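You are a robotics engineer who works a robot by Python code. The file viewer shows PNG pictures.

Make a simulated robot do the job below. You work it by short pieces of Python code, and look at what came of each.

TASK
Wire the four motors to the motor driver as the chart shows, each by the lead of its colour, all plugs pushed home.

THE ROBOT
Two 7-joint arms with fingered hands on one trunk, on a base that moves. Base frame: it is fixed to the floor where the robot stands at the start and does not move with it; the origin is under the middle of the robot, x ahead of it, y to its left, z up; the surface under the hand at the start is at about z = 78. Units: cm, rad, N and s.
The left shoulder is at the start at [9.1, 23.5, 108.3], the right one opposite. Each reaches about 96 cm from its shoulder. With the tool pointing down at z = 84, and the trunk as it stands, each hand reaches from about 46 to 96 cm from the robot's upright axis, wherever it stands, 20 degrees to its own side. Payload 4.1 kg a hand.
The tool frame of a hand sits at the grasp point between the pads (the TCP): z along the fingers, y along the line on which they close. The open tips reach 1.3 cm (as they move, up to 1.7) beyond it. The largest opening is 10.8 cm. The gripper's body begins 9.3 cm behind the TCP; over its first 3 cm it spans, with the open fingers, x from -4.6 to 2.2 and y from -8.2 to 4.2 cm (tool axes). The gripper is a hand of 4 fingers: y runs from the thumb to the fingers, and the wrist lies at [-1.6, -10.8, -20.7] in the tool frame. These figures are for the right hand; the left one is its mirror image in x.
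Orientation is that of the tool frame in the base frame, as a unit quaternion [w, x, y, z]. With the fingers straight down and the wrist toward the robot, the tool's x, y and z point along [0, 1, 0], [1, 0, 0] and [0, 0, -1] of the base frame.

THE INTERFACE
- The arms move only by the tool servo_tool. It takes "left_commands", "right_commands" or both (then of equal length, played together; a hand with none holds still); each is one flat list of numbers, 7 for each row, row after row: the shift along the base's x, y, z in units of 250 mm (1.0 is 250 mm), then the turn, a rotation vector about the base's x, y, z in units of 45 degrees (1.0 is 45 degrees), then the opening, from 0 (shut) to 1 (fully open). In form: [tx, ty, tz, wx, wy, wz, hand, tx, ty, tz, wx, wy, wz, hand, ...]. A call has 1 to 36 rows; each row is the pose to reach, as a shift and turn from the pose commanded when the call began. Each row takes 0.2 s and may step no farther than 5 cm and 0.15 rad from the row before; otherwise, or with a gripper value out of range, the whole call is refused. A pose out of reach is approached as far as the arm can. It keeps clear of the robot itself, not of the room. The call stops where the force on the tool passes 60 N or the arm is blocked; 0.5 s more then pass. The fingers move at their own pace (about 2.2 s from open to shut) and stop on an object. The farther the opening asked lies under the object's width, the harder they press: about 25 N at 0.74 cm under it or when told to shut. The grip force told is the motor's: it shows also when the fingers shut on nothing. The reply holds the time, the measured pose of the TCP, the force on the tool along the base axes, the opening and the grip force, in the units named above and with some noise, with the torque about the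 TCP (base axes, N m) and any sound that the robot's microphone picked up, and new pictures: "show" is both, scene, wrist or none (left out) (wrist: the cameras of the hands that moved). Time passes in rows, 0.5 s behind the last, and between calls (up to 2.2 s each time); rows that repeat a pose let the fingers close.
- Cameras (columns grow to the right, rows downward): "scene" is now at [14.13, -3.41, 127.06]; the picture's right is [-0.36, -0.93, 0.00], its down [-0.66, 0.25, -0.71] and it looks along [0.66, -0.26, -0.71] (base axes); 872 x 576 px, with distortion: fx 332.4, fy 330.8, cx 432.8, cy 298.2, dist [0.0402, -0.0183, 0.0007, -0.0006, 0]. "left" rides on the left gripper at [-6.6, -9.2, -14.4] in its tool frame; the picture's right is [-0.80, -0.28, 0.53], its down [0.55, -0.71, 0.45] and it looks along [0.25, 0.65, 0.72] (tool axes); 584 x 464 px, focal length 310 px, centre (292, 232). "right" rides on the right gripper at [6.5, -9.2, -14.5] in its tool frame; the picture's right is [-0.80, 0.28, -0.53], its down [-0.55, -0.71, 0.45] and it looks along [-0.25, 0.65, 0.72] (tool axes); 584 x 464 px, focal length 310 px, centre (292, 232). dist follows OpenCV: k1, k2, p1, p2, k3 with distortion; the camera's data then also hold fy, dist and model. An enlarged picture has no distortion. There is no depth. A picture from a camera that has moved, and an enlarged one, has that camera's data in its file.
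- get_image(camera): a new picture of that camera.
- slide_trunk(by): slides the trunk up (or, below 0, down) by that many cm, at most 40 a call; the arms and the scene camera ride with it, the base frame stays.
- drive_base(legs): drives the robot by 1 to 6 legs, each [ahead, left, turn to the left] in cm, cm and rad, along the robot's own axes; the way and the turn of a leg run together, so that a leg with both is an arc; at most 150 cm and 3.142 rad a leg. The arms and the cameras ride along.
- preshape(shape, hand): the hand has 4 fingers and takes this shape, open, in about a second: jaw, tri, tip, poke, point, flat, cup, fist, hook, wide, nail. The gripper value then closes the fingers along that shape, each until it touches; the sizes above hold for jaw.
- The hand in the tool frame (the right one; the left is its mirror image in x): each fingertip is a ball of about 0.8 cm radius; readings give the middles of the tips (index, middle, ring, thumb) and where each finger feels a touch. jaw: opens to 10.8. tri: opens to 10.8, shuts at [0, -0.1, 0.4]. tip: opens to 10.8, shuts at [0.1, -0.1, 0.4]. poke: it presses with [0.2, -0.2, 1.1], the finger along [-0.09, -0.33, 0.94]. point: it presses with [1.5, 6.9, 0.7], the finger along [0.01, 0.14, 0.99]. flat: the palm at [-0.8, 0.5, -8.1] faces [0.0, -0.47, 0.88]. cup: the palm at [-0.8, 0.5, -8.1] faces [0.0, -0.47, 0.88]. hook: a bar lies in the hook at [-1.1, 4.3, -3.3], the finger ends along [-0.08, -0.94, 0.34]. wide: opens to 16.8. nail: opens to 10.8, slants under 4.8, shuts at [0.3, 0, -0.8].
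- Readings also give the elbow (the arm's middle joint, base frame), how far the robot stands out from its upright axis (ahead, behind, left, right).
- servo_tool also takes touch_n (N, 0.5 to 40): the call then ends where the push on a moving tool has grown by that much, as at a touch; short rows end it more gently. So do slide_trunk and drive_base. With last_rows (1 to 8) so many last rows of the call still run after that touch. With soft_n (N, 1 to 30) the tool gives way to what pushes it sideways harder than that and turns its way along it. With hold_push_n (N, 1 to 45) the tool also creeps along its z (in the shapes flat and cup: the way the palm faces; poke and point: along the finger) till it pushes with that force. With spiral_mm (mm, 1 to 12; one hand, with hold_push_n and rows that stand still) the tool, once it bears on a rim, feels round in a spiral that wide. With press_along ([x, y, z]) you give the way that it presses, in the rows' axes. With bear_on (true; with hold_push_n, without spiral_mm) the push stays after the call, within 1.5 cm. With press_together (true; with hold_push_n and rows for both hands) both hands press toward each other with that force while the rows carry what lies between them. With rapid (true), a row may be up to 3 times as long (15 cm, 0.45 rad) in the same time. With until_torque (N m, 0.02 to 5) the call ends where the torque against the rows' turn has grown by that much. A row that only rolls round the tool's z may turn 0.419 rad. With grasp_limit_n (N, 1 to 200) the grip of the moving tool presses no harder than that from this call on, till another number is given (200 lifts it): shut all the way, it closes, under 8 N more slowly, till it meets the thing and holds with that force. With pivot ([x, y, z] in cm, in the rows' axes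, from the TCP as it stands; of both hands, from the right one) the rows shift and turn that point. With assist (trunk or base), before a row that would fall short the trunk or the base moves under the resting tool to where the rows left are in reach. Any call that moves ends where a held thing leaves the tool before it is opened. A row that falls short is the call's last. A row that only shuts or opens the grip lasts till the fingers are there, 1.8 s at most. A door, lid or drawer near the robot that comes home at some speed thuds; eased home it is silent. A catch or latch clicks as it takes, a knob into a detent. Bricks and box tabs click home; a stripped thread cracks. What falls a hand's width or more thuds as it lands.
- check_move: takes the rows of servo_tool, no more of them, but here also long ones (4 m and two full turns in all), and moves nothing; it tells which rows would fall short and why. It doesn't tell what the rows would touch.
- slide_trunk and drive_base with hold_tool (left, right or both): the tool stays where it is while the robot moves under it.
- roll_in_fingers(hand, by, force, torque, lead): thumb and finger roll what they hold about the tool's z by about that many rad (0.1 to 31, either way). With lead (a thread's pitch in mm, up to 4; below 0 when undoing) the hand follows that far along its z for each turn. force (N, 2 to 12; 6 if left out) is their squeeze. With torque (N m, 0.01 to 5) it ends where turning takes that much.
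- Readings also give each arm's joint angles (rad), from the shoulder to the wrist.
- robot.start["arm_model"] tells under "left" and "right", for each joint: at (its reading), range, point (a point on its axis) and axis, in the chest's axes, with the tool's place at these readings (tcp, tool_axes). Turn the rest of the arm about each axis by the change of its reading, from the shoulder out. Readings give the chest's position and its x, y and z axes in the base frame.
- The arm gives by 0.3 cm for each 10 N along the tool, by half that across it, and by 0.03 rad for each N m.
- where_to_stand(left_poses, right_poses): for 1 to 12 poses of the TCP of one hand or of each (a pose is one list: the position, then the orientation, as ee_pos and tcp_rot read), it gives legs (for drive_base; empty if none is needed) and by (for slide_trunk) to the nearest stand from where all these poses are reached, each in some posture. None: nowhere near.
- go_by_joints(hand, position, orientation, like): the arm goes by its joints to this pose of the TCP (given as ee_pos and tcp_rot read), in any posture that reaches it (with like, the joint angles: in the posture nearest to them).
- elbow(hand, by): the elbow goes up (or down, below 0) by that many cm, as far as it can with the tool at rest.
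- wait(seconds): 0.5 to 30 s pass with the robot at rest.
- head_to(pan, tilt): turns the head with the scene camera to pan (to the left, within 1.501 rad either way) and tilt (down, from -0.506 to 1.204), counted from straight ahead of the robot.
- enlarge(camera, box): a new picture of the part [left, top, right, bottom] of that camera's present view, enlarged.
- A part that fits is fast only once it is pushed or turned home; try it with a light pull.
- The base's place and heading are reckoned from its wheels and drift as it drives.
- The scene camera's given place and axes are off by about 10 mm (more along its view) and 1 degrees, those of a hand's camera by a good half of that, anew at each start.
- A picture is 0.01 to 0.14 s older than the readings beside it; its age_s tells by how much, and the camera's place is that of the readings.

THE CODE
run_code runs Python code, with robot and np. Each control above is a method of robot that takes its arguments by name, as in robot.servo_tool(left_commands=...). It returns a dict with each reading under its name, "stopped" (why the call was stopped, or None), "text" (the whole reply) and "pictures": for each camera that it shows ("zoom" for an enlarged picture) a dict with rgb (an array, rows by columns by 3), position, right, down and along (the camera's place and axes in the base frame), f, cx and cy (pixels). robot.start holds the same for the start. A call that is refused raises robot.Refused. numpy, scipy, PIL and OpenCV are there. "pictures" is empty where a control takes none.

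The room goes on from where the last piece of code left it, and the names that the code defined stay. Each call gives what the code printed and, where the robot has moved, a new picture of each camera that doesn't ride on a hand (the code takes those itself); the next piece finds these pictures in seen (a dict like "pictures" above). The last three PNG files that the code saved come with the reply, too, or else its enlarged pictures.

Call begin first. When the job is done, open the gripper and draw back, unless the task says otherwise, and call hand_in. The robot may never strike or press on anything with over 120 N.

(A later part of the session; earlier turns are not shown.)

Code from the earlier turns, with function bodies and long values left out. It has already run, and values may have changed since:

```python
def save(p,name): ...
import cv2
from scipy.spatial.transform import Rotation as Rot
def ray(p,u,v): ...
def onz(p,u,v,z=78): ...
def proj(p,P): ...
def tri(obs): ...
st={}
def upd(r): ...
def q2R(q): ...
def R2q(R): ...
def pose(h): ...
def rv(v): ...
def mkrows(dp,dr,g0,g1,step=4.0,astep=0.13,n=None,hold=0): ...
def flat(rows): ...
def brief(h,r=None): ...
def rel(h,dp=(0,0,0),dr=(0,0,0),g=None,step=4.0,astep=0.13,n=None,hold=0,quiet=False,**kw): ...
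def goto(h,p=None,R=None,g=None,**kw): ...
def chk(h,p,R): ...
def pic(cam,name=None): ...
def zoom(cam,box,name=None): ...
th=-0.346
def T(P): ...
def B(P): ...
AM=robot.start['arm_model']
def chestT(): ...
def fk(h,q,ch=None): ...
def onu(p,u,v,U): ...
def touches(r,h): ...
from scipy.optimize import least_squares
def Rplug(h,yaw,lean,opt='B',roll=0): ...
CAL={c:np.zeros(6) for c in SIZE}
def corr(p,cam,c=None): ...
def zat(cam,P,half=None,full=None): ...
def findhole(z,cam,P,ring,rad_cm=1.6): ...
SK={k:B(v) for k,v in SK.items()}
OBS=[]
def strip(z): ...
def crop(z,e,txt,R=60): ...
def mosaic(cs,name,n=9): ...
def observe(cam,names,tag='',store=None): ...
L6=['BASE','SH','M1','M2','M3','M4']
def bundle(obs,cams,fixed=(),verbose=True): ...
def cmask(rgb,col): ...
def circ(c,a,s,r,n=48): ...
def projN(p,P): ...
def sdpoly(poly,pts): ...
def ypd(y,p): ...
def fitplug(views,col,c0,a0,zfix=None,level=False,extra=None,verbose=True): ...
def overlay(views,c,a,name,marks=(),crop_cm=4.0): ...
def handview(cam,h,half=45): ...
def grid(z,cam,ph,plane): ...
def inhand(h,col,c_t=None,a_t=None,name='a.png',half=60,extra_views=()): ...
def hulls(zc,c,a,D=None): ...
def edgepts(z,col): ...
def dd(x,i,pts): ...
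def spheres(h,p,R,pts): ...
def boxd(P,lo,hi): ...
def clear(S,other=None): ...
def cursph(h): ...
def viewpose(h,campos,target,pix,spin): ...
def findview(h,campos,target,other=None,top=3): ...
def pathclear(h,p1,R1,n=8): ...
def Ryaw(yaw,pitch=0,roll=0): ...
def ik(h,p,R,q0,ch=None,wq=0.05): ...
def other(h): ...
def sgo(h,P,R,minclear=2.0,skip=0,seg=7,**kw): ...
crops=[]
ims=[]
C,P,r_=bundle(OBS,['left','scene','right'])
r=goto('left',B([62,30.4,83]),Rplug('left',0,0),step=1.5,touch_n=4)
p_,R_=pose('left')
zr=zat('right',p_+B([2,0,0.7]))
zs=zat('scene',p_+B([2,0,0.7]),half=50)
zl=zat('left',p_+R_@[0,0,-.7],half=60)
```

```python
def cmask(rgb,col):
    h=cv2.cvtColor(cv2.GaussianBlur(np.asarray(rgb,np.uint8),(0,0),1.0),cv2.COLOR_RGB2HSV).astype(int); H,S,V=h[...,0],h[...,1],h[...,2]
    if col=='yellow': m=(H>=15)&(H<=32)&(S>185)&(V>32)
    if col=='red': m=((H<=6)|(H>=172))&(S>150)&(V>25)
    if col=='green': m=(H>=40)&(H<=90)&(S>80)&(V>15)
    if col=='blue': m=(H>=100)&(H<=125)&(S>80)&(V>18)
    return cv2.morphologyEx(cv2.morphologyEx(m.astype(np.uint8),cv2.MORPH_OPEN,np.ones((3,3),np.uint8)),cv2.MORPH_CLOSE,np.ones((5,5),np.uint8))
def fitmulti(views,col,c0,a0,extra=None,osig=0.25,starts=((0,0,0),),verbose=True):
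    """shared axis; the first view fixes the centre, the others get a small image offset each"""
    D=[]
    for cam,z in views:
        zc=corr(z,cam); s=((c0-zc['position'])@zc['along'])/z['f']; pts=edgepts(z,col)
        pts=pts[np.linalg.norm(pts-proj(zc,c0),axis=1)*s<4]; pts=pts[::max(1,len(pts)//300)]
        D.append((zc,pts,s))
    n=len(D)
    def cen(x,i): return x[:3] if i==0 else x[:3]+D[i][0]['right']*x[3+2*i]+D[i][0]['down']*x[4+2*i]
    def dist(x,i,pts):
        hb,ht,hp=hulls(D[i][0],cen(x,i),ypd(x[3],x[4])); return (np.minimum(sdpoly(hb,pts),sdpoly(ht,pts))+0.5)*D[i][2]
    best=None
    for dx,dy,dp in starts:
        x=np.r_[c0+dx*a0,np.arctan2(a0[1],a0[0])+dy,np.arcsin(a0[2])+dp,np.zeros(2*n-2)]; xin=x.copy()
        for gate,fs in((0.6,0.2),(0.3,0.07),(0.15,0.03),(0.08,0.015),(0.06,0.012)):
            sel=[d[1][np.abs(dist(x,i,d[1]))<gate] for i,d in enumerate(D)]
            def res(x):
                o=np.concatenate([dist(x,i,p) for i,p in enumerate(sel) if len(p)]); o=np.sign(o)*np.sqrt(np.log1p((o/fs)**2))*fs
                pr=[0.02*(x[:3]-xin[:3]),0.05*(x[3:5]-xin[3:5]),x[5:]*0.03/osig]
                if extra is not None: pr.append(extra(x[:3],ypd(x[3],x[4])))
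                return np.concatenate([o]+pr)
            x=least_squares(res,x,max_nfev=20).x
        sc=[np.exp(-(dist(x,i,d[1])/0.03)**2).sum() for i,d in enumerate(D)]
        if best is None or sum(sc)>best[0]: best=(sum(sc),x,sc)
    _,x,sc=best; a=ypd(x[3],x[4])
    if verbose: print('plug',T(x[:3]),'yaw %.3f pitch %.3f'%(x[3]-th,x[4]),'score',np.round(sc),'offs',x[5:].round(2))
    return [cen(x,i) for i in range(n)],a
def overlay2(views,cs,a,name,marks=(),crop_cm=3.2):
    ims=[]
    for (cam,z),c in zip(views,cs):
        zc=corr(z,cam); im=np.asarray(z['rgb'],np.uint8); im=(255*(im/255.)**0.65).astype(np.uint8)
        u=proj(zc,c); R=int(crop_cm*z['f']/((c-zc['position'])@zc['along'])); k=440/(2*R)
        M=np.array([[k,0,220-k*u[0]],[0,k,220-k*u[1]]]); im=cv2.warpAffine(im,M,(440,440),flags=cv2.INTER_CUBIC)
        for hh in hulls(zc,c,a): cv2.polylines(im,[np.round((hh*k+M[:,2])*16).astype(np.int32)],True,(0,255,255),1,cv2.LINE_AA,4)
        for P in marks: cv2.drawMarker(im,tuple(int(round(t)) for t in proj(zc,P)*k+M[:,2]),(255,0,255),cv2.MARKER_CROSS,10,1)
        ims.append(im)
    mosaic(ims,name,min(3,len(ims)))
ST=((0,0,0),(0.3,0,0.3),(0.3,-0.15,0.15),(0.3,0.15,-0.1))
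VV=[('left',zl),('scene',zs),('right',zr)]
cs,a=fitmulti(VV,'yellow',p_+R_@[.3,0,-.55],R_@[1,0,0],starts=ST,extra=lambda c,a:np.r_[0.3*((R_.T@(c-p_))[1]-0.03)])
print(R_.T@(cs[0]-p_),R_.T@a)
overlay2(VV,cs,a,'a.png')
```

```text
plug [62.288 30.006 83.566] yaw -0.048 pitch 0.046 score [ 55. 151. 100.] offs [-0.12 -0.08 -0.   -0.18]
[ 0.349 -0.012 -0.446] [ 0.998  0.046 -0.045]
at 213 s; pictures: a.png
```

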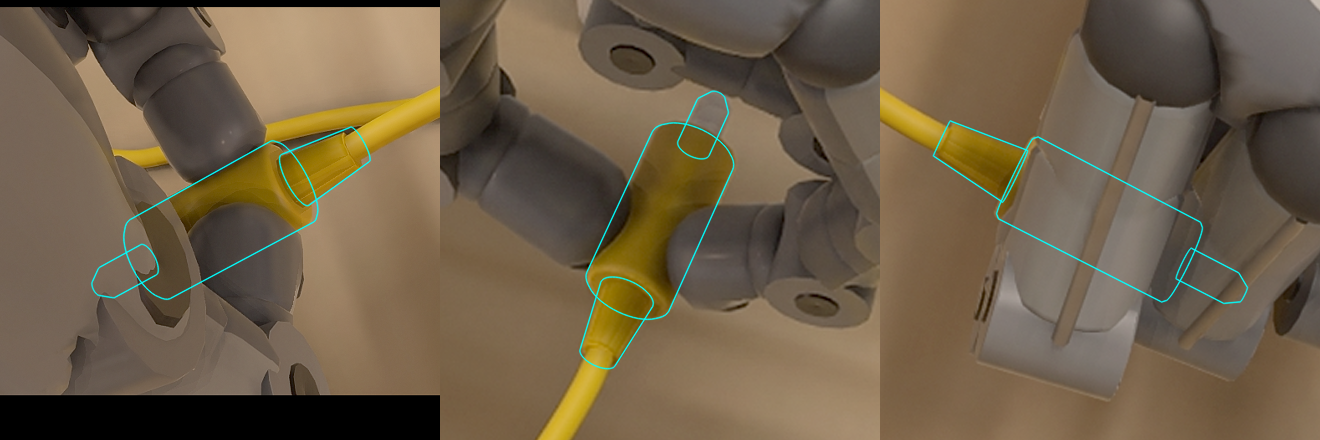

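```python
TIP=2.27
def drift(cam,names,target):
    """image-plane shift (as a base-frame vector) that brings what this camera measures onto the stored sockets"""
    tmp=[]; observe(cam,names,'',tmp); num=np.zeros(3);den=0
    for _,n,z,e,_t in tmp:
        o,d=ray(corr(z,cam),*e); v=SK[n]-o; sh=v-d*(v@d)
        if np.linalg.norm(sh)>0.9: continue
        w=1/(25+np.sum((SK[n]-target)**2)); num+=w*sh;den+=w
    return num/den if den else np.zeros(3)
def measure(h,col,ct,at,sock,cams,name='a.png',names=None,starts=((0,0,0),(0.15,0.05,0.08))):
    p_,R_=pose(h); c0=p_+R_@ct; VV=[]; sh=[]
    for cam in [h]+list(cams):
        VV.append((cam,zat(cam,c0,half=60 if cam==h else None)))
        sh.append(np.zeros(3) if cam==h else drift(cam,names or list(SK),SK[sock]))
    cs,a=fitmulti(VV,col,c0,R_@at,starts=starts,extra=lambda c,a:np.r_[0.3*((R_.T@(c-p_))[1]-0.0)])
    A=np.zeros((3,3));b=np.zeros(3);Ms=[]
    for (cam,z),c,s in zip(VV,cs,sh):
        d=c-corr(z,cam)['position'];d/=np.linalg.norm(d);M=np.eye(3)-np.outer(d,d);A+=M;b+=M@(c+s);Ms.append(M)
    A+=0.02*np.eye(3);b+=0.02*cs[0]
    c=np.linalg.solve(A,b)
    print('drift',[T(s).round(2).tolist() for s in sh],'resid',[T(M@(c-ci-s)).round(2).tolist() for M,ci,s in zip(Ms,cs,sh)])
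    print('in tool',R_.T@(c-p_),R_.T@a,' tip-socket',T(c+a*TIP-SK[sock]),'axis',T(a))
    overlay2(VV,cs,a,name,marks=[SK[sock]])
    return R_.T@(c-p_),R_.T@a
def lineup(h,ct,at,sock,gap,axis=None,off=(0,0,0),**kw):
    p_,R_=pose(h); ax=B([1,0,0]) if axis is None else axis
    a=R_@at; w=np.cross(a,ax); Rn=rv(w/np.linalg.norm(w)*np.arcsin(np.linalg.norm(w)))@R_ if np.linalg.norm(w)>1e-6 else R_
    P=SK[sock]+B(off)-ax*(gap+TIP)-Rn@ct
    kw.setdefault('step',0.6); kw.setdefault('touch_n',4)
    r=goto(h,P,Rn,**kw); touches(r,h)
    for k in range(2):
        e=P-pose(h)[0]
        if r['stopped'] or np.linalg.norm(e)<0.05: break
        r=goto(h,P,Rn,quiet=True,hold=1)
    return r
ct,at=R_.T@(cs[0]-p_),R_.T@a
lineup('left',ct,at,'SH',1.5)
ct,at=measure('left','yellow',ct,at,'SH',['scene','right'])
zr=zat('right',SK['SH']+B([0,0,2]),half=60); save(zr,'b.png')
```

```text
left: p=[70.97  7.   82.22] q=[-0.005  0.989 -0.146 -0.024] F=[-1.1 -0.3 -0.1] T=[-0.06 -0.06  0.03] w=0.73 gf=9.7
  > left_touch: [[-0.27, 0.57, -0.63], -, [3.95, 1.9, -3.75], [-0.16, -0.46, -0.63]]
scene  ['BASE', 'SH', 'M1', 'M2', 'M3', 'M4']
right  ['M1', 'M2', 'M3']
plug [64.697 30.374 82.496] yaw -0.035 pitch -0.028 score [ 75.  71. 107.] offs [-0.06 -0.12 -0.07 -0.22]
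drift [[0.0, 0.0, 0.0], [0.01, -0.0, 0.0], [0.06, 0.04, 0.02]] resid [[0.01, -0.03, 0.02], [-0.05, 0.05, -0.02], [0.04, -0.02, -0.01]]
in tool [ 0.312 -0.143 -0.415] [ 0.997  0.078 -0.021]  tip-socket [-1.6   -0.057 -0.082] axis [ 0.999 -0.035 -0.028]
at 215 s; pictures: scene, a.png, b.png
```

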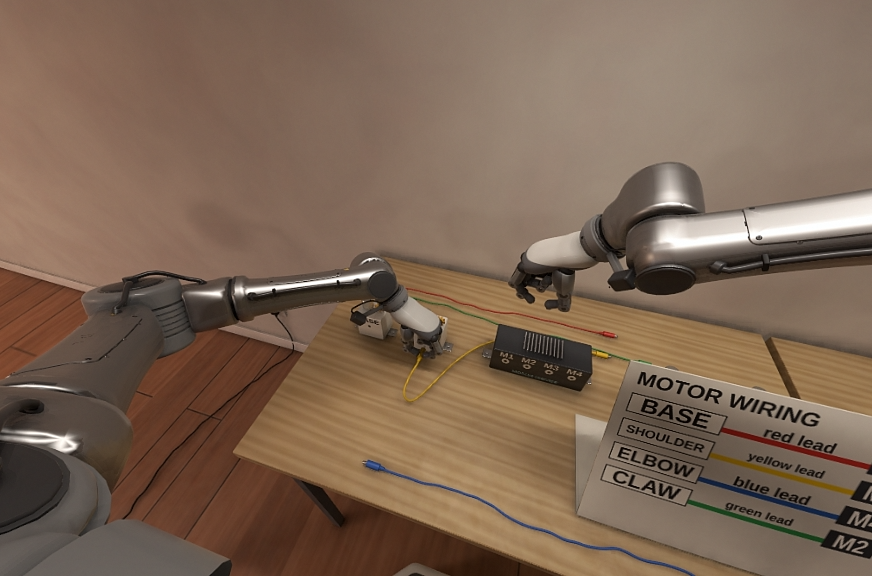

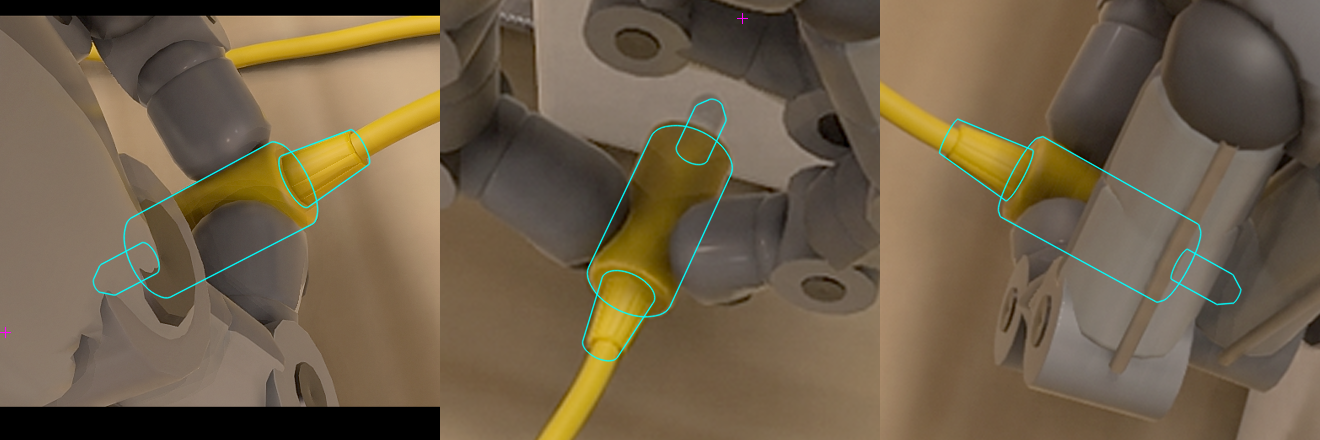

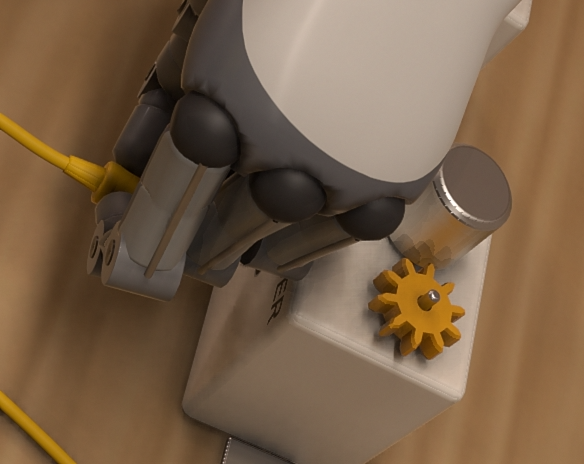

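```python
r=rel('left',B([-4.5,0,0.5]),step=1); touches(r,'left')
r=goto('left',B([60,30.4,81]),Rplug('left',0,0.42),step=1,astep=0.06); touches(r,'left')
r=rel('left',g=0,n=2,grasp_limit_n=5,quiet=True)
r=goto('left',B([60,30.4,78.0]),None,step=0.3,touch_n=3); touches(r,'left')
r=rel('left',n=5,hold_push_n=3,press_along=[0,0,-1]); touches(r,'left'); print(T(pose('left')[0]))
p_,R_=pose('left')
ct,at=measure('left','yellow',R_.T@(B([60.55,30.4,78.8])-p_),R_.T@B([1,0,0]),'SH',['scene','right'],names=['M1','M2','M3','M4'],starts=ST)
```

```text
left: p=[66.47  8.54 82.7 ] q=[-0.003  0.988 -0.15  -0.023] F=[-0.2  0.1  0.4] T=[-0.01  0.    0.01] w=0.73 gf=9.9
  > left_touch: [[-0.3, 0.64, -0.61], -, -, [-0.11, -0.55, -0.62]]
left: p=[66.91  8.03 80.97] q=[ 0.035  0.964 -0.168  0.203] F=[ 0.   0.1 -0.3] T=[ 0.    0.01 -0.01] w=0.73 gf=10.1
  > left_touch: [[-0.28, 0.61, -0.64], -, -, [-0.07, -0.51, -0.61]]
left: p=[66.76  8.22 78.52] q=[ 0.035  0.963 -0.168  0.206] F=[0.1 0.3 1.6] T=[0.04 0.04 0.  ] w=0.95 gf=4.6 STOP: stopped in row 10 (left hand): the force on the tool changed by as much as was asked; the commanded pose now lies on the row's line, as far along as the tool got
  > left_touch: [[-0.31, 0.51, -0.56], -, -, [-0.08, -0.54, -0.61]]
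  > stopped in row 10 (left hand): the force on the tool changed by as much as was asked; the commanded pose now lies on the row's line, as far along as the tool got
left: p=[66.71  8.2  78.48] q=[ 0.035  0.963 -0.169  0.206] F=[1.1 0.1 2. ] T=[0.01 0.01 0.03] w=0.95 gf=5.4
  > left_touch: [[-0.28, 0.59, -0.72], -, -, [-0.1, -0.6, -0.54]]
[59.976 30.338 78.48 ]
scene  ['M1', 'M2', 'M3', 'M4']
right  ['M1', 'M2', 'M3']
plug [60.04  30.447 79.121] yaw -0.010 pitch 0.338 score [141.  16.  26.] offs [-0.13  0.23  0.18  0.1 ]
drift [[0.0, 0.0, 0.0], [-0.01, 0.01, -0.01], [0.06, 0.04, 0.02]] resid [[0.0, 0.07, -0.07], [0.22, -0.04, 0.11], [-0.22, -0.03, -0.04]]
in tool [ 0.312 -0.153 -0.455] [0.997 0.007 0.083]  tip-socket [-6.277  0.022 -2.943] axis [ 0.943 -0.009  0.331]
at 224 s; pictures: scene, a.png
```

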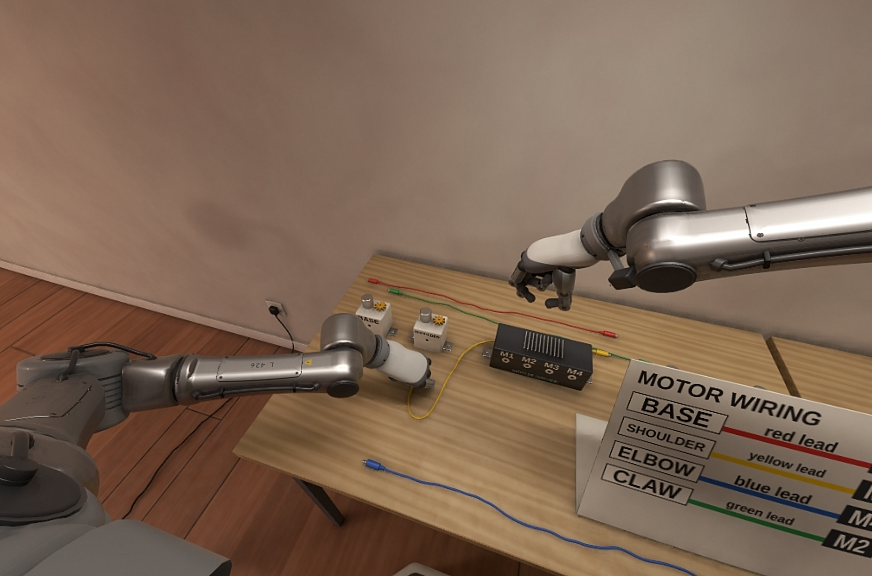

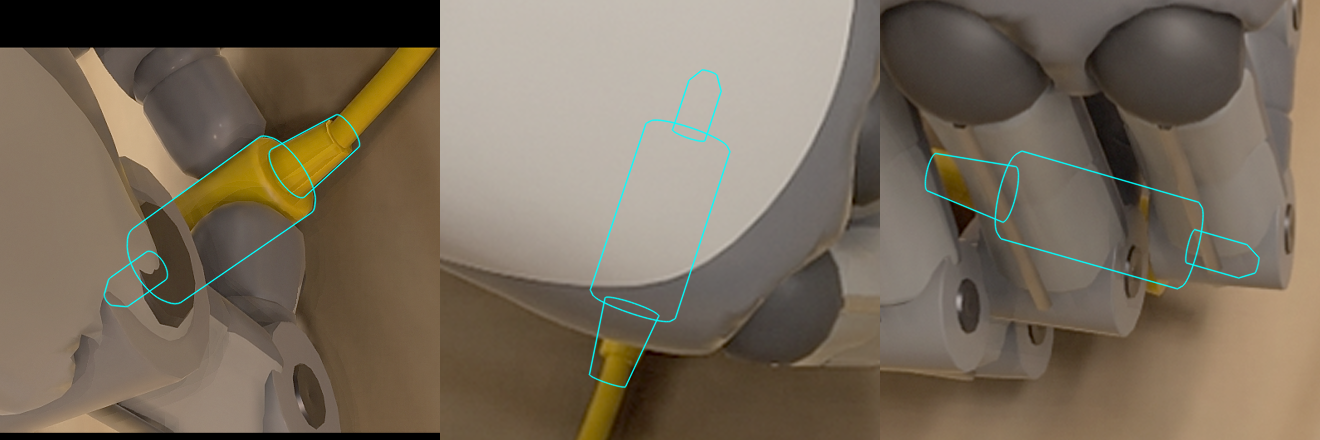

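```python
r=rel('left',g=0.23,n=5); touches(r,'left')
p_,R_=pose('left'); z1=zat('left',p_+R_@[0,0,-.5],half=60)
c,a=fitplug([('left',z1)],'yellow',B([60.1,30.4,79.0]),B([1,0,0]),level=True,zfix=79.0)
overlay([('left',z1)],c,a,'a.png',marks=[p_+R_@np.array(f) for f in (st['left_fingertips'][0],st['left_fingertips'][3])])
print(R_.T@(c-p_),st['left_fingertips'])
```

```text
left: p=[66.68  8.21 78.39] q=[ 0.035  0.963 -0.168  0.206] F=[-0.2  0.5  0.1] T=[-0.02  0.01  0.01] w=2.54 gf=0.2
plug [58.89  31.111 79.   ] yaw -0.038 pitch 0.0 n [159] rms [0.034]
[-0.713 -0.775 -0.986] [[-0.26, 2.02, -0.84], [0.91, -0.41, -5.06], [2.71, -0.8, -6.03], [0.05, -2.15, -0.94]]
at 226 s; pictures: scene, a.png
```

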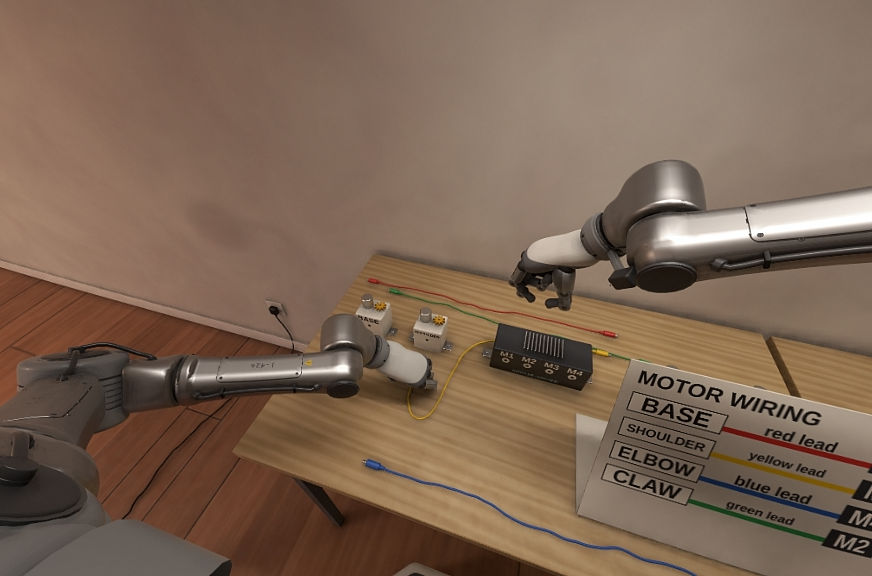

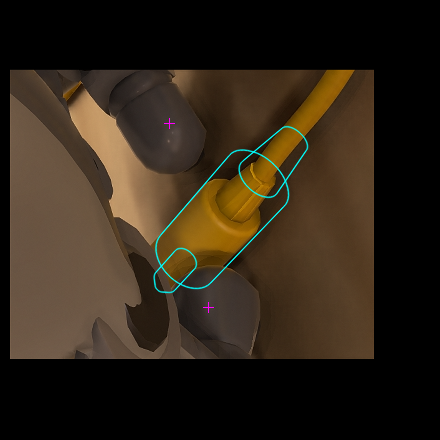

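```python
def fitlevel(views,col,c0,a0,zl,dxs=(-0.8,0,0.8),dys=(0,),verbose=True):
    return fitmulti(views,col,c0,a0,extra=lambda c,a:np.r_[10*(c[2]-zl),20*a[2]],starts=[(dx,dy,0) for dx in dxs for dy in dys],verbose=verbose)
cs,a=fitlevel([('left',z1)],'yellow',B([60.0,30.9,78.9]),B([1,0,0]),78.9,dxs=(-0.4,0,0.4,0.8))
overlay2([('left',z1)],cs,a,'a.png',marks=[p_+R_@np.array(f) for f in (st['left_fingertips'][0],st['left_fingertips'][3])])
print(R_.T@(cs[0]-p_), T(p_+R_@[-0.15,0,-0.85]))
```

```text
plug [59.811 30.974 78.9  ] yaw -0.043 pitch 0.000 score [141.] offs []
[ 0.087 -0.638 -0.518] [59.46  30.335 79.104]
at 226 s; pictures: a.png
```

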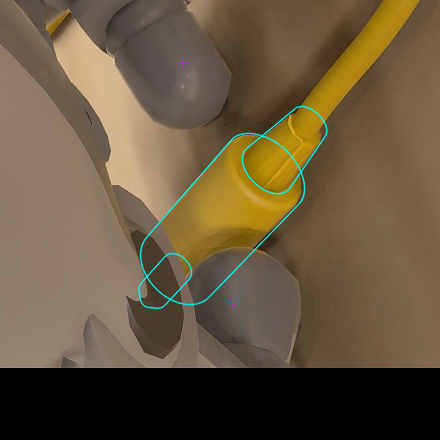

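```python
r=rel('left',n=4,hold_push_n=3,press_along=[0,0,-1]); touches(r,'left'); print(T(pose('left')[0]))
r=rel('left',g=0.0,n=8,hold_push_n=3,press_along=[0,0,-1],grasp_limit_n=5); touches(r,'left'); print(st['left_fingertips'])
p_,R_=pose('left'); z1=zat('left',p_+R_@[0,0,-.7],half=60)
r=rel('left',[0,0,3.2],step=0.8); touches(r,'left'); print(st['left_fingertips'])
p_,R_=pose('left'); z2=zat('left',p_+R_@[0,0,-.7],half=60)
r=rel('left',g=0.0,n=3,grasp_limit_n=10); touches(r,'left'); print(st['left_fingertips'])
p_,R_=pose('left'); z3=zat('left',p_+R_@[0,0,-.7],half=60)
mosaic([(255*(np.asarray(z['rgb'])/255.)**0.65).astype(np.uint8)[:464,:584] for z in (z1,z2,z3)],'a.png',3)
```

```text
left: p=[66.66  8.07 78.29] q=[ 0.037  0.963 -0.167  0.206] F=[-0.3  0.6  3.8] T=[-0.1   0.01  0.04] w=2.53 gf=0.0
  > left_touch: [[-0.53, 1.65, 0.17], -, -, -]
[59.973 30.199 78.29 ]
left: p=[66.72  8.26 78.26] q=[ 0.037  0.963 -0.167  0.206] F=[ 1.  -0.3  5.1] T=[-0.02  0.02  0.03] w=0.74 gf=5.0
  > left_touch: [[-0.4, 0.89, -0.3], -, -, [-0.19, -0.51, -0.62]]
[[-0.29, 1.24, -0.82], [0.92, -0.32, -6.04], [2.69, -0.62, -6.88], [-0.22, -1.09, -0.87]]
left: p=[66.68  8.18 81.48] q=[ 0.036  0.964 -0.167  0.206] F=[-0.7  0.7  0.2] T=[-0.01  0.01  0.  ] w=0.8 gf=3.2
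  > left_touch: [[-0.3, 0.69, -0.57], -, -, [-0.35, -0.53, -0.73]]
[[-0.16, 1.36, -0.75], [0.92, -0.31, -5.78], [2.63, -0.57, -6.71], [-0.22, -1.09, -0.87]]
left: p=[66.68  8.18 81.44] q=[ 0.036  0.963 -0.168  0.206] F=[-0.4 -0.9 -0.3] T=[0.02 0.   0.01] w=0.74 gf=4.5
  > left_touch: [[-0.24, 0.63, -0.6], -, -, [-0.32, -0.53, -0.67]]
[[-0.32, 1.29, -0.81], [0.95, -0.27, -6.02], [2.75, -0.6, -6.82], [-0.22, -1.09, -0.87]]
at 232 s; pictures: scene, a.png
```

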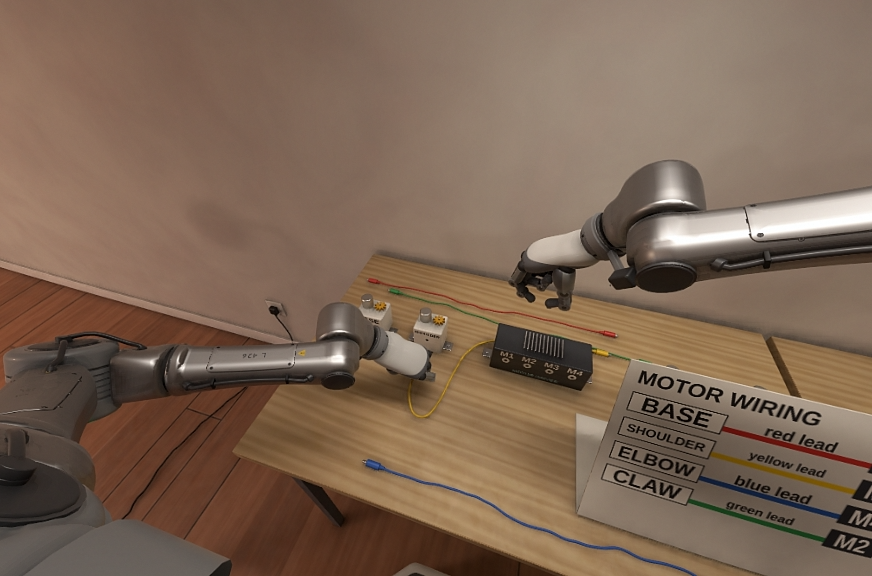

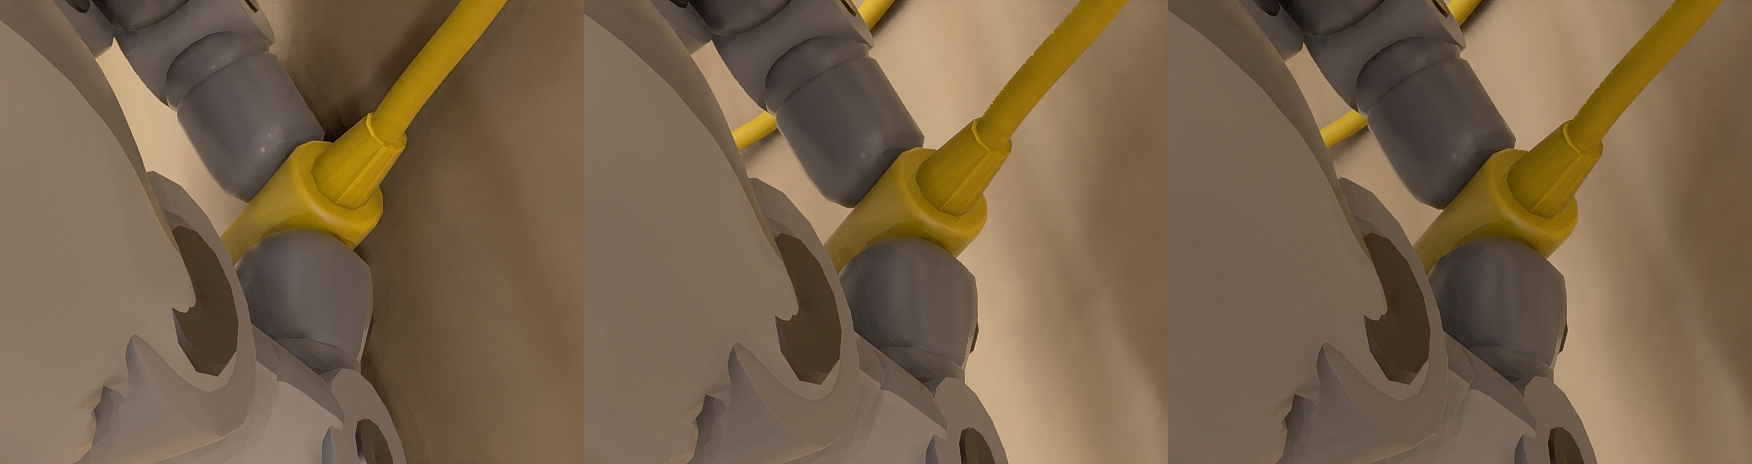

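```python
r=rel('left',g=0.0,n=8,grasp_limit_n=12); touches(r,'left'); print(st['left_fingertips'])
r=goto('left',B([61,30.4,84]),Rplug('left',0,0.08),step=1,astep=0.06,hold=2); touches(r,'left')
ct,at=measure('left','yellow',np.array([0.2,0,-0.35]),np.array([np.cos(.38),0,np.sin(.38)]),'SH',['scene','right'],names=['M1','M2','M3','M4'],starts=ST)
```

```text
left: p=[66.7   8.22 81.44] q=[ 0.036  0.963 -0.168  0.206] F=[-0.1 -0.2  0.6] T=[-0.02 -0.02 -0.02] w=0.64 gf=5.8
  > left_touch: [[-0.34, 0.71, -0.56], -, -, [-0.32, -0.51, -0.67]]
[[-0.31, 1.17, -0.69], [0.9, -0.25, -6.23], [2.69, -0.55, -6.97], [-0.22, -1.09, -0.87]]
left: p=[67.77  7.83 83.96] q=[ 0.007  0.984 -0.172  0.041] F=[-0.4 -0.5 -0.9] T=[-0.03 -0.01  0.  ] w=0.62 gf=5.0
  > left_touch: [[-0.27, 0.68, -0.63], -, -, [-0.36, -0.49, -0.6]]
scene  ['M1', 'M2', 'M3', 'M4']
right  ['M1', 'M2', 'M3']
plug [61.191 30.267 84.262] yaw -0.068 pitch -0.331 score [133.  76.  42.] offs [-0.08  0.06 -0.17 -0.16]
drift [[0.0, 0.0, 0.0], [-0.01, 0.0, -0.0], [0.06, 0.04, 0.02]] resid [[-0.05, -0.02, -0.02], [0.02, 0.03, 0.02], [0.04, -0.01, -0.0]]
in tool [ 0.009  0.02  -0.391] [0.913 0.065 0.402]  tip-socket [-5.277 -0.264  0.895] axis [ 0.944 -0.065 -0.325]
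at 235 s; pictures: scene, a.png
```

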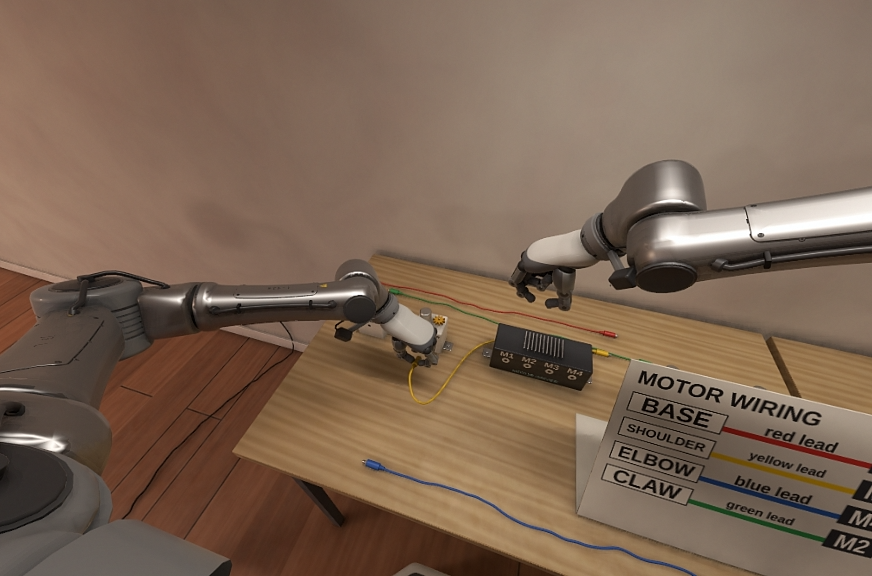

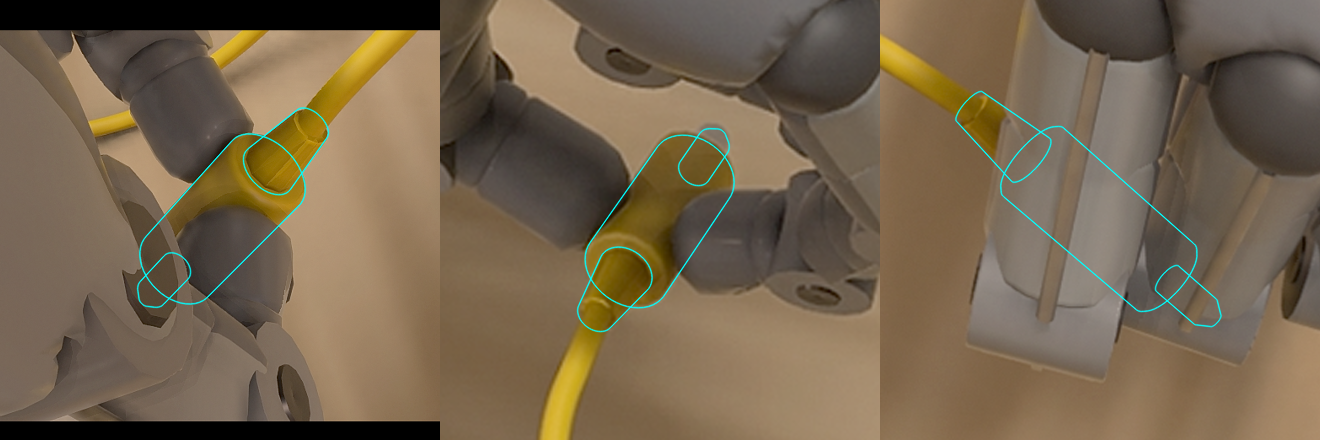

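```python
def own(h,col,ct,at,name='a.png'):
    p_,R_=pose(h); z=zat(h,p_+R_@ct,half=60)
    cs,a=fitmulti([(h,z)],col,p_+R_@ct,R_@at,verbose=False,extra=lambda c,a:np.r_[0.5*((R_.T@(c-p_))[1]-ct[1]),1.0*((R_.T@a)[1]-at[1])])
    overlay2([(h,z),(h,z)],[p_+R_@ct,cs[0]],a,name)
    c2,a2=R_.T@(cs[0]-p_),R_.T@a
    print('own view: c',c2,'a',a2); return c2,a2
def gapnow(h,ct,at,sock):
    p_,R_=pose(h); g=T(p_+R_@(ct+TIP*at)-SK[sock]); print('tip-socket',g,'F',T(st[h+'_ft_force'])); return g
lineup('left',ct,at,'SH',2.5,astep=0.06)
lineup('left',ct,at,'SH',0.6); gapnow('left',ct,at,'SH')
own('left','yellow',ct,at,'a.png')
r=rel('left',B([1.3,0,0]),step=0.1,touch_n=3); touches(r,'left'); gapnow('left',ct,at,'SH')
own('left','yellow',ct,at,'b.png')
zr=zat('right',SK['SH']+B([0,0,1])); save(zr,'c.png')
```

```text
left: p=[70.32  7.08 82.33] q=[ 0.033  0.97  -0.138  0.199] F=[-0.5  0.1 -0.3] T=[0.01 0.   0.01] w=0.63 gf=5.1
  > left_touch: [[-0.25, 0.71, -0.56], -, -, [-0.31, -0.58, -0.62]]
left: p=[71.99  6.35 82.39] q=[ 0.034  0.969 -0.138  0.203] F=[-0.2  0.4  0.3] T=[-0.04 -0.03  0.  ] w=0.67 gf=5.4
  > left_touch: [[-0.34, 0.69, -0.69], -, -, [-0.35, -0.58, -0.57]]
tip-socket [-0.675 -0.058 -0.11 ] F [-0.248 -0.196 -1.2  ]
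own view: c [ 0.094  0.045 -0.08 ] a [0.902 0.098 0.42 ]
left: p=[73.11  6.05 82.25] q=[ 0.034  0.969 -0.138  0.202] F=[0.9 1.2 0.4] T=[0.01 0.02 0.02] w=0.73 gf=9.5 STOP: stopped in row 12 (left hand): the force on the tool changed by as much as was asked; the commanded pose now lies on the row's line, as far along as the tool got
  > left_touch: [[-0.25, 0.68, -0.48], -, -, [0.04, -0.53, -0.31]]
  > stopped in row 12 (left hand): the force on the tool changed by as much as was asked; the commanded pose now lies on the row's line, as far along as the tool got
tip-socket [ 0.355  0.005 -0.11 ] F [0.44  1.434 0.4  ]
own view: c [ 0.153  0.061 -0.104] a [0.913 0.075 0.4  ]
at 244 s; pictures: scene, a.png, b.png, c.png
```

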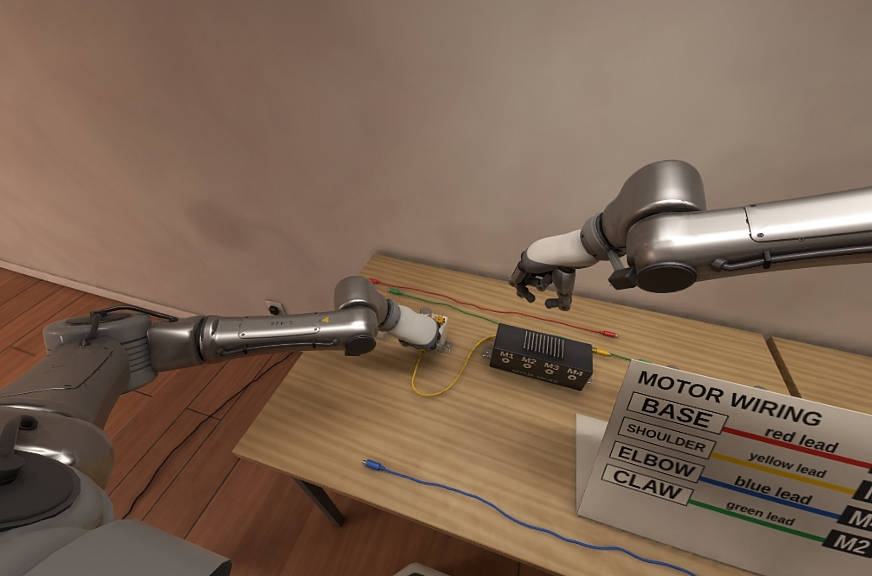

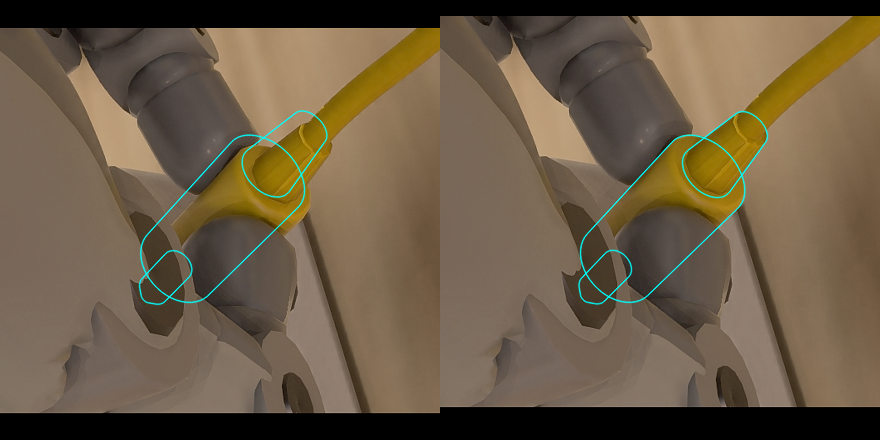

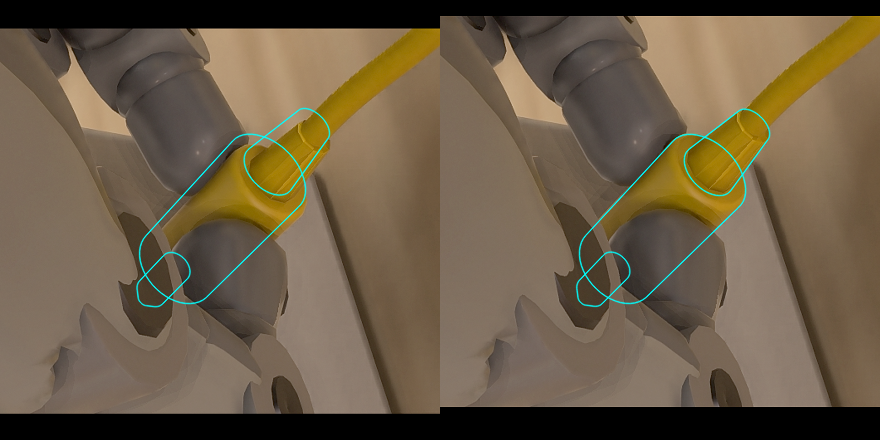

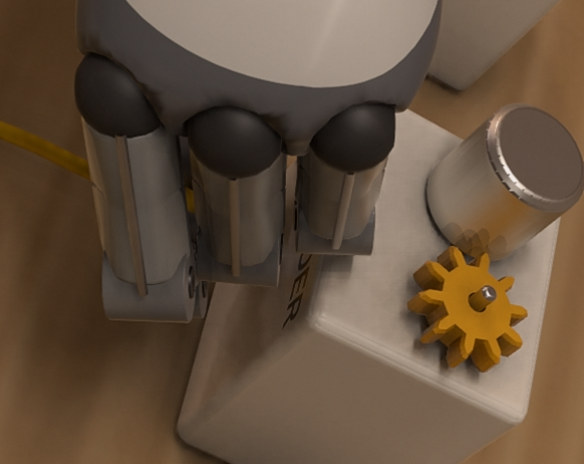

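```python
U=[float(x) for x in B([1,0,0])]
r=rel('left',n=8,hold_push_n=7,press_along=U); print(r['text']); gapnow('left',ct,at,'SH')
own('left','yellow',ct,at,'b.png')
zr=zat('right',SK['SH']+B([0,0,1])); save(zr,'c.png')
```

```text
left: p=[73.31  5.88 82.27] q=[ 0.034  0.969 -0.138  0.203] F=[-4.7  1.8  0.6] T=[ 0.01 -0.01 -0.01] w=0.73 gf=12.1
t: 246.4
left_ee_pos: [73.31, 5.88, 82.27]
left_tcp_rot: [0.034, 0.969, -0.138, 0.203]
left_ft_force: [-4.7, 1.8, 0.6]
left_mean force: [-3.96, 2.48, -0.29]
left_ft_torque: [0.01, -0.01, -0.01]
left_gripper_width: 0.73
left_grip_force: 12.1
left_shape: nail
left_fingertips: [[-0.25, 1.11, -0.79], [0.83, -0.22, -6.32], [2.67, -0.51, -7.09], [-0.22, -1.17, -0.78]]
left_touch: [[-0.02, 0.62, -0.33], -, -, [0.06, -0.45, -0.13]]
left_joint angles: [0.583, 0.958, -1.03, 1.955, 0.974, -0.658, -0.614]
left_elbow: [54.49, 48.5, 108.54]
right_ee_pos: [65.0, -13.86, 105.04]
right_tcp_rot: [0.034, 0.301, 0.951, -0.062]
right_ft_force: [-0.2, 0.8, -0.3]
right_mean force: [-0.02, 0.11, 0.1]
right_ft_torque: [0.0, 0.0, 0.04]
right_gripper_width: 1.73
right_grip_force: 0.0
right_shape: nail
right_fingertips: [[0.14, 1.61, -0.79], [-1.1, -0.43, -5.08], [-2.74, -0.77, -5.92], [0.07, -1.67, -0.81]]
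right_joint angles: [1.766, 0.927, -1.813, 2.11, 1.374, -0.571, 0.33]
right_elbow: [37.43, -43.49, 140.51]
left joints allow a turn about the tool's z of: [4.014, -1.745]
trunk travel left (down, up): [-77.3, 16.7]
robot x, y, heading: [11.32, 8.33, -0.338]
stands out: [62.8, 28.9, 59.5, 48.4]
chest position: [11.92, 8.56, 126.59]
chest axes: [[0.9433, -0.3318, -0.0034], [0.3318, 0.9433, -0.0008], [0.0035, -0.0004, 1.0]]
head pan, tilt: [0.302, 0.799]
tip-socket [ 0.6   -0.087 -0.086] F [-5.032  0.099  0.6  ]
own view: c [ 0.218  0.057 -0.008] a [0.917 0.062 0.394]
at 246 s; pictures: scene, b.png, c.png
```

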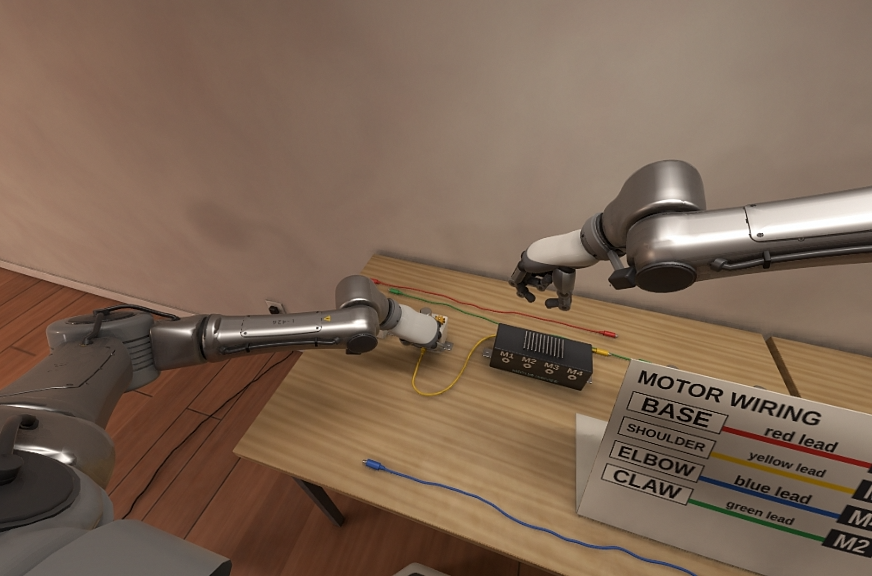

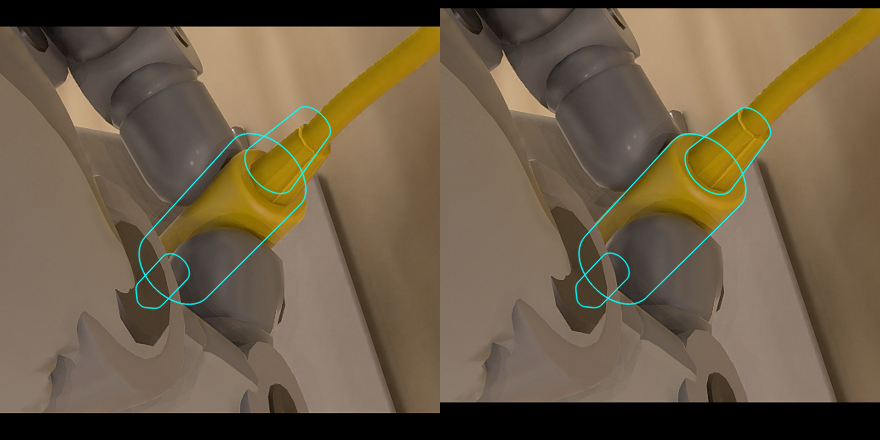

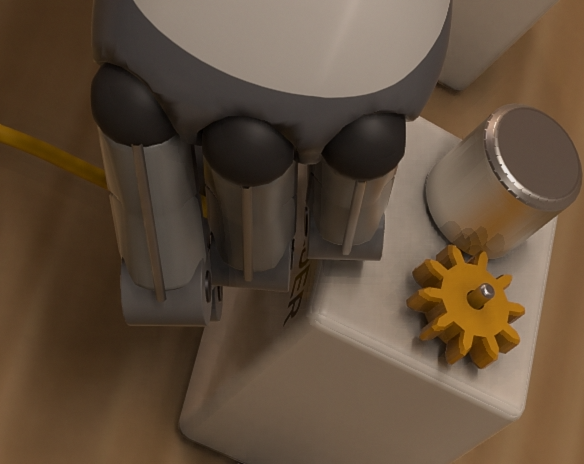

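```python
r=rel('left',n=12,hold_push_n=11,press_along=U); touches(r,'left'); print(st.get('left_mean force'),st['left_fingertips']); gapnow('left',ct,at,'SH')
print([l for l in r['text'].split('\n') if not l.startswith(('left_','right_'))])
own('left','yellow',ct,at,'b.png')
zr=zat('right',SK['SH']+B([0,0,1])); save(zr,'c.png')
```

```text
left: p=[73.87  5.65 82.37] q=[ 0.034  0.969 -0.138  0.203] F=[-8.6  5.3  3.1] T=[-0.02 -0.01  0.02] w=0.63 gf=11.8
  > left_touch: [[0.09, 0.7, -0.19], -, -, [0.24, -0.52, -0.06]]
[-6.72, 4.7, 1.21] [[-0.25, 1.11, -0.79], [0.83, -0.22, -6.32], [2.67, -0.51, -7.09], [-0.22, -1.02, -0.93]]
tip-socket [ 1.205 -0.114  0.014] F [-9.888  2.069  3.1  ]
['t: 248.9', "left joints allow a turn about the tool's z of: [4.014, -1.745]", 'trunk travel left (down, up): [-77.3, 16.7]', 'robot x, y, heading: [11.32, 8.33, -0.338]', 'stands out: [62.7, 28.9, 59.3, 48.4]', 'chest position: [11.8, 8.46, 126.73]', 'chest axes: [[0.9434, -0.3318, -0.0024], [0.3318, 0.9434, -0.0009], [0.0026, 0.0, 1.0]]', 'head pan, tilt: [0.302, 0.799]']
own view: c [-0.468  0.034  0.122] a [0.939 0.061 0.34 ]
at 249 s; pictures: scene, b.png, c.png
```

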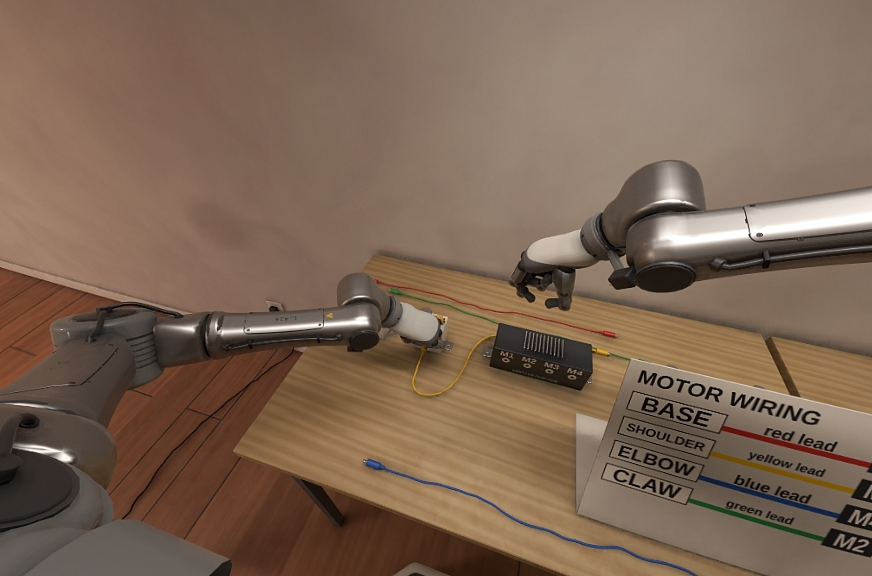

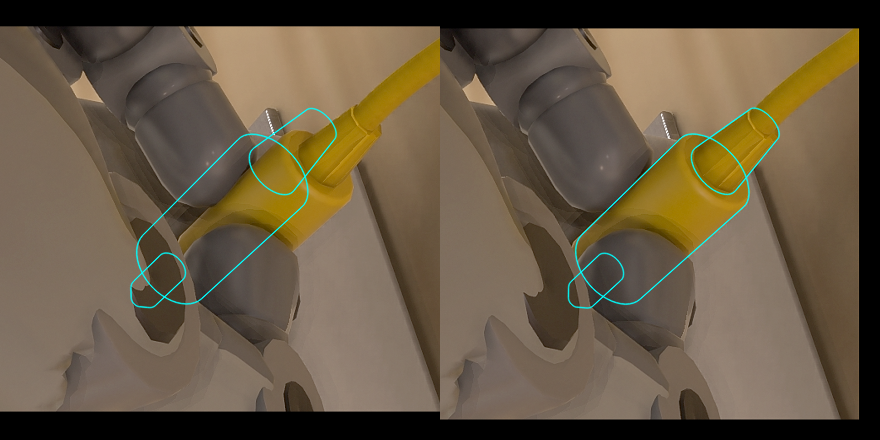

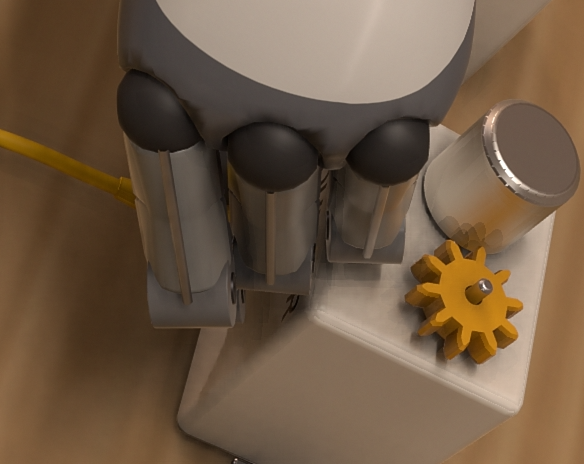

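```python
r=rel('left',B([-0.12,0,-0.05]),n=2,hold=2); touches(r,'left')
for cp in [(61,12,90),(56,10,90),(50,14,90),(45,22,92)]:
    print(cp); res=findview('right',B(cp),SK['SH'],top=2)
```

```text
left: p=[73.87  5.65 82.38] q=[ 0.033  0.969 -0.136  0.204] F=[-5.4  5.9  3.1] T=[ 0.   -0.02  0.  ] w=0.62 gf=12.4
  > left_touch: [[0.11, 0.74, -0.22], -, -, [0.24, -0.58, -0.08]]
(61, 12, 90)
(56, 10, 90)
(50, 14, 90)
(45, 22, 92)
clear 2.6 margin 0.43 turn 0.85 (300, 70) -0.6 [59.958 15.908 83.265] [ 1.284  0.296 -1.966  1.907  0.324 -1.573  1.522]
clear 3.3 margin 0.61 turn 1.79 (150, 380) 1.2 [63.161 20.676 89.643] [ 0.293  0.242 -1.128  1.511 -1.464 -0.991  2.395]
at 250 s; pictures: scene
```

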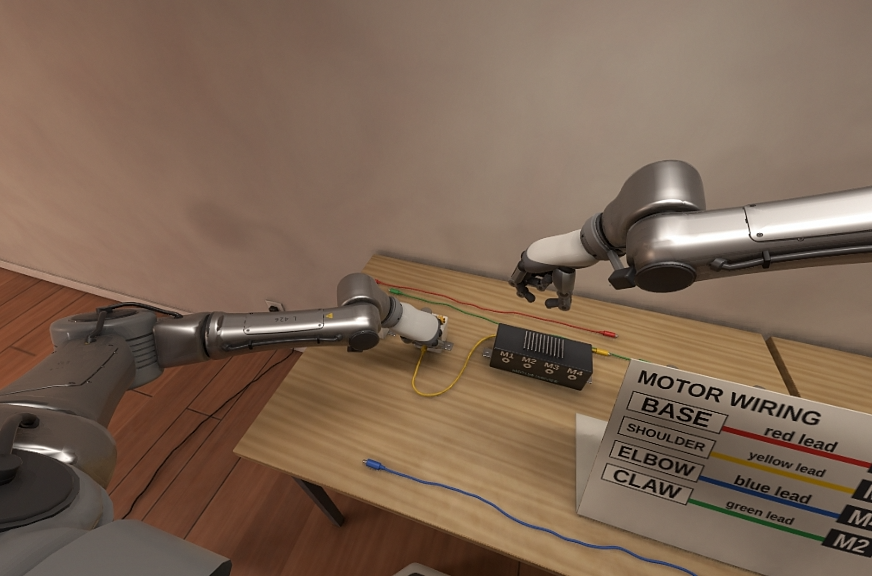

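```python
def mf(h,s=0.8):
    r=upd(robot.wait(seconds=s)); F=T(st.get(h+'_mean force',st[h+'_ft_force'])); return F
for i in range(4):
    r=rel('left',B([-0.13,0,0]),n=1,hold=4,quiet=True); print(T(pose('left')[0]),T(st['left_mean force']),st['left_gripper_width'],st['left_grip_force'],r['stopped'])
own('left','yellow',np.array([-0.47,0.03,0.12]),at,'b.png')
```

```text
[67.573 30.377 82.39 ] [-4.124  2.064  3.31 ] 0.58 11.6 None
[67.563 30.373 82.39 ] [-1.41   2.054  3.02 ] 0.55 11.3 None
[67.512 30.397 82.42 ] [2.896 1.608 2.65 ] 0.49 11.6 None
[67.521 30.432 82.38 ] [3.317 2.535 4.39 ] 0.49 11.9 None
own view: c [-0.446  0.115 -0.096] a [0.933 0.069 0.353]
at 254 s; pictures: scene, b.png
```

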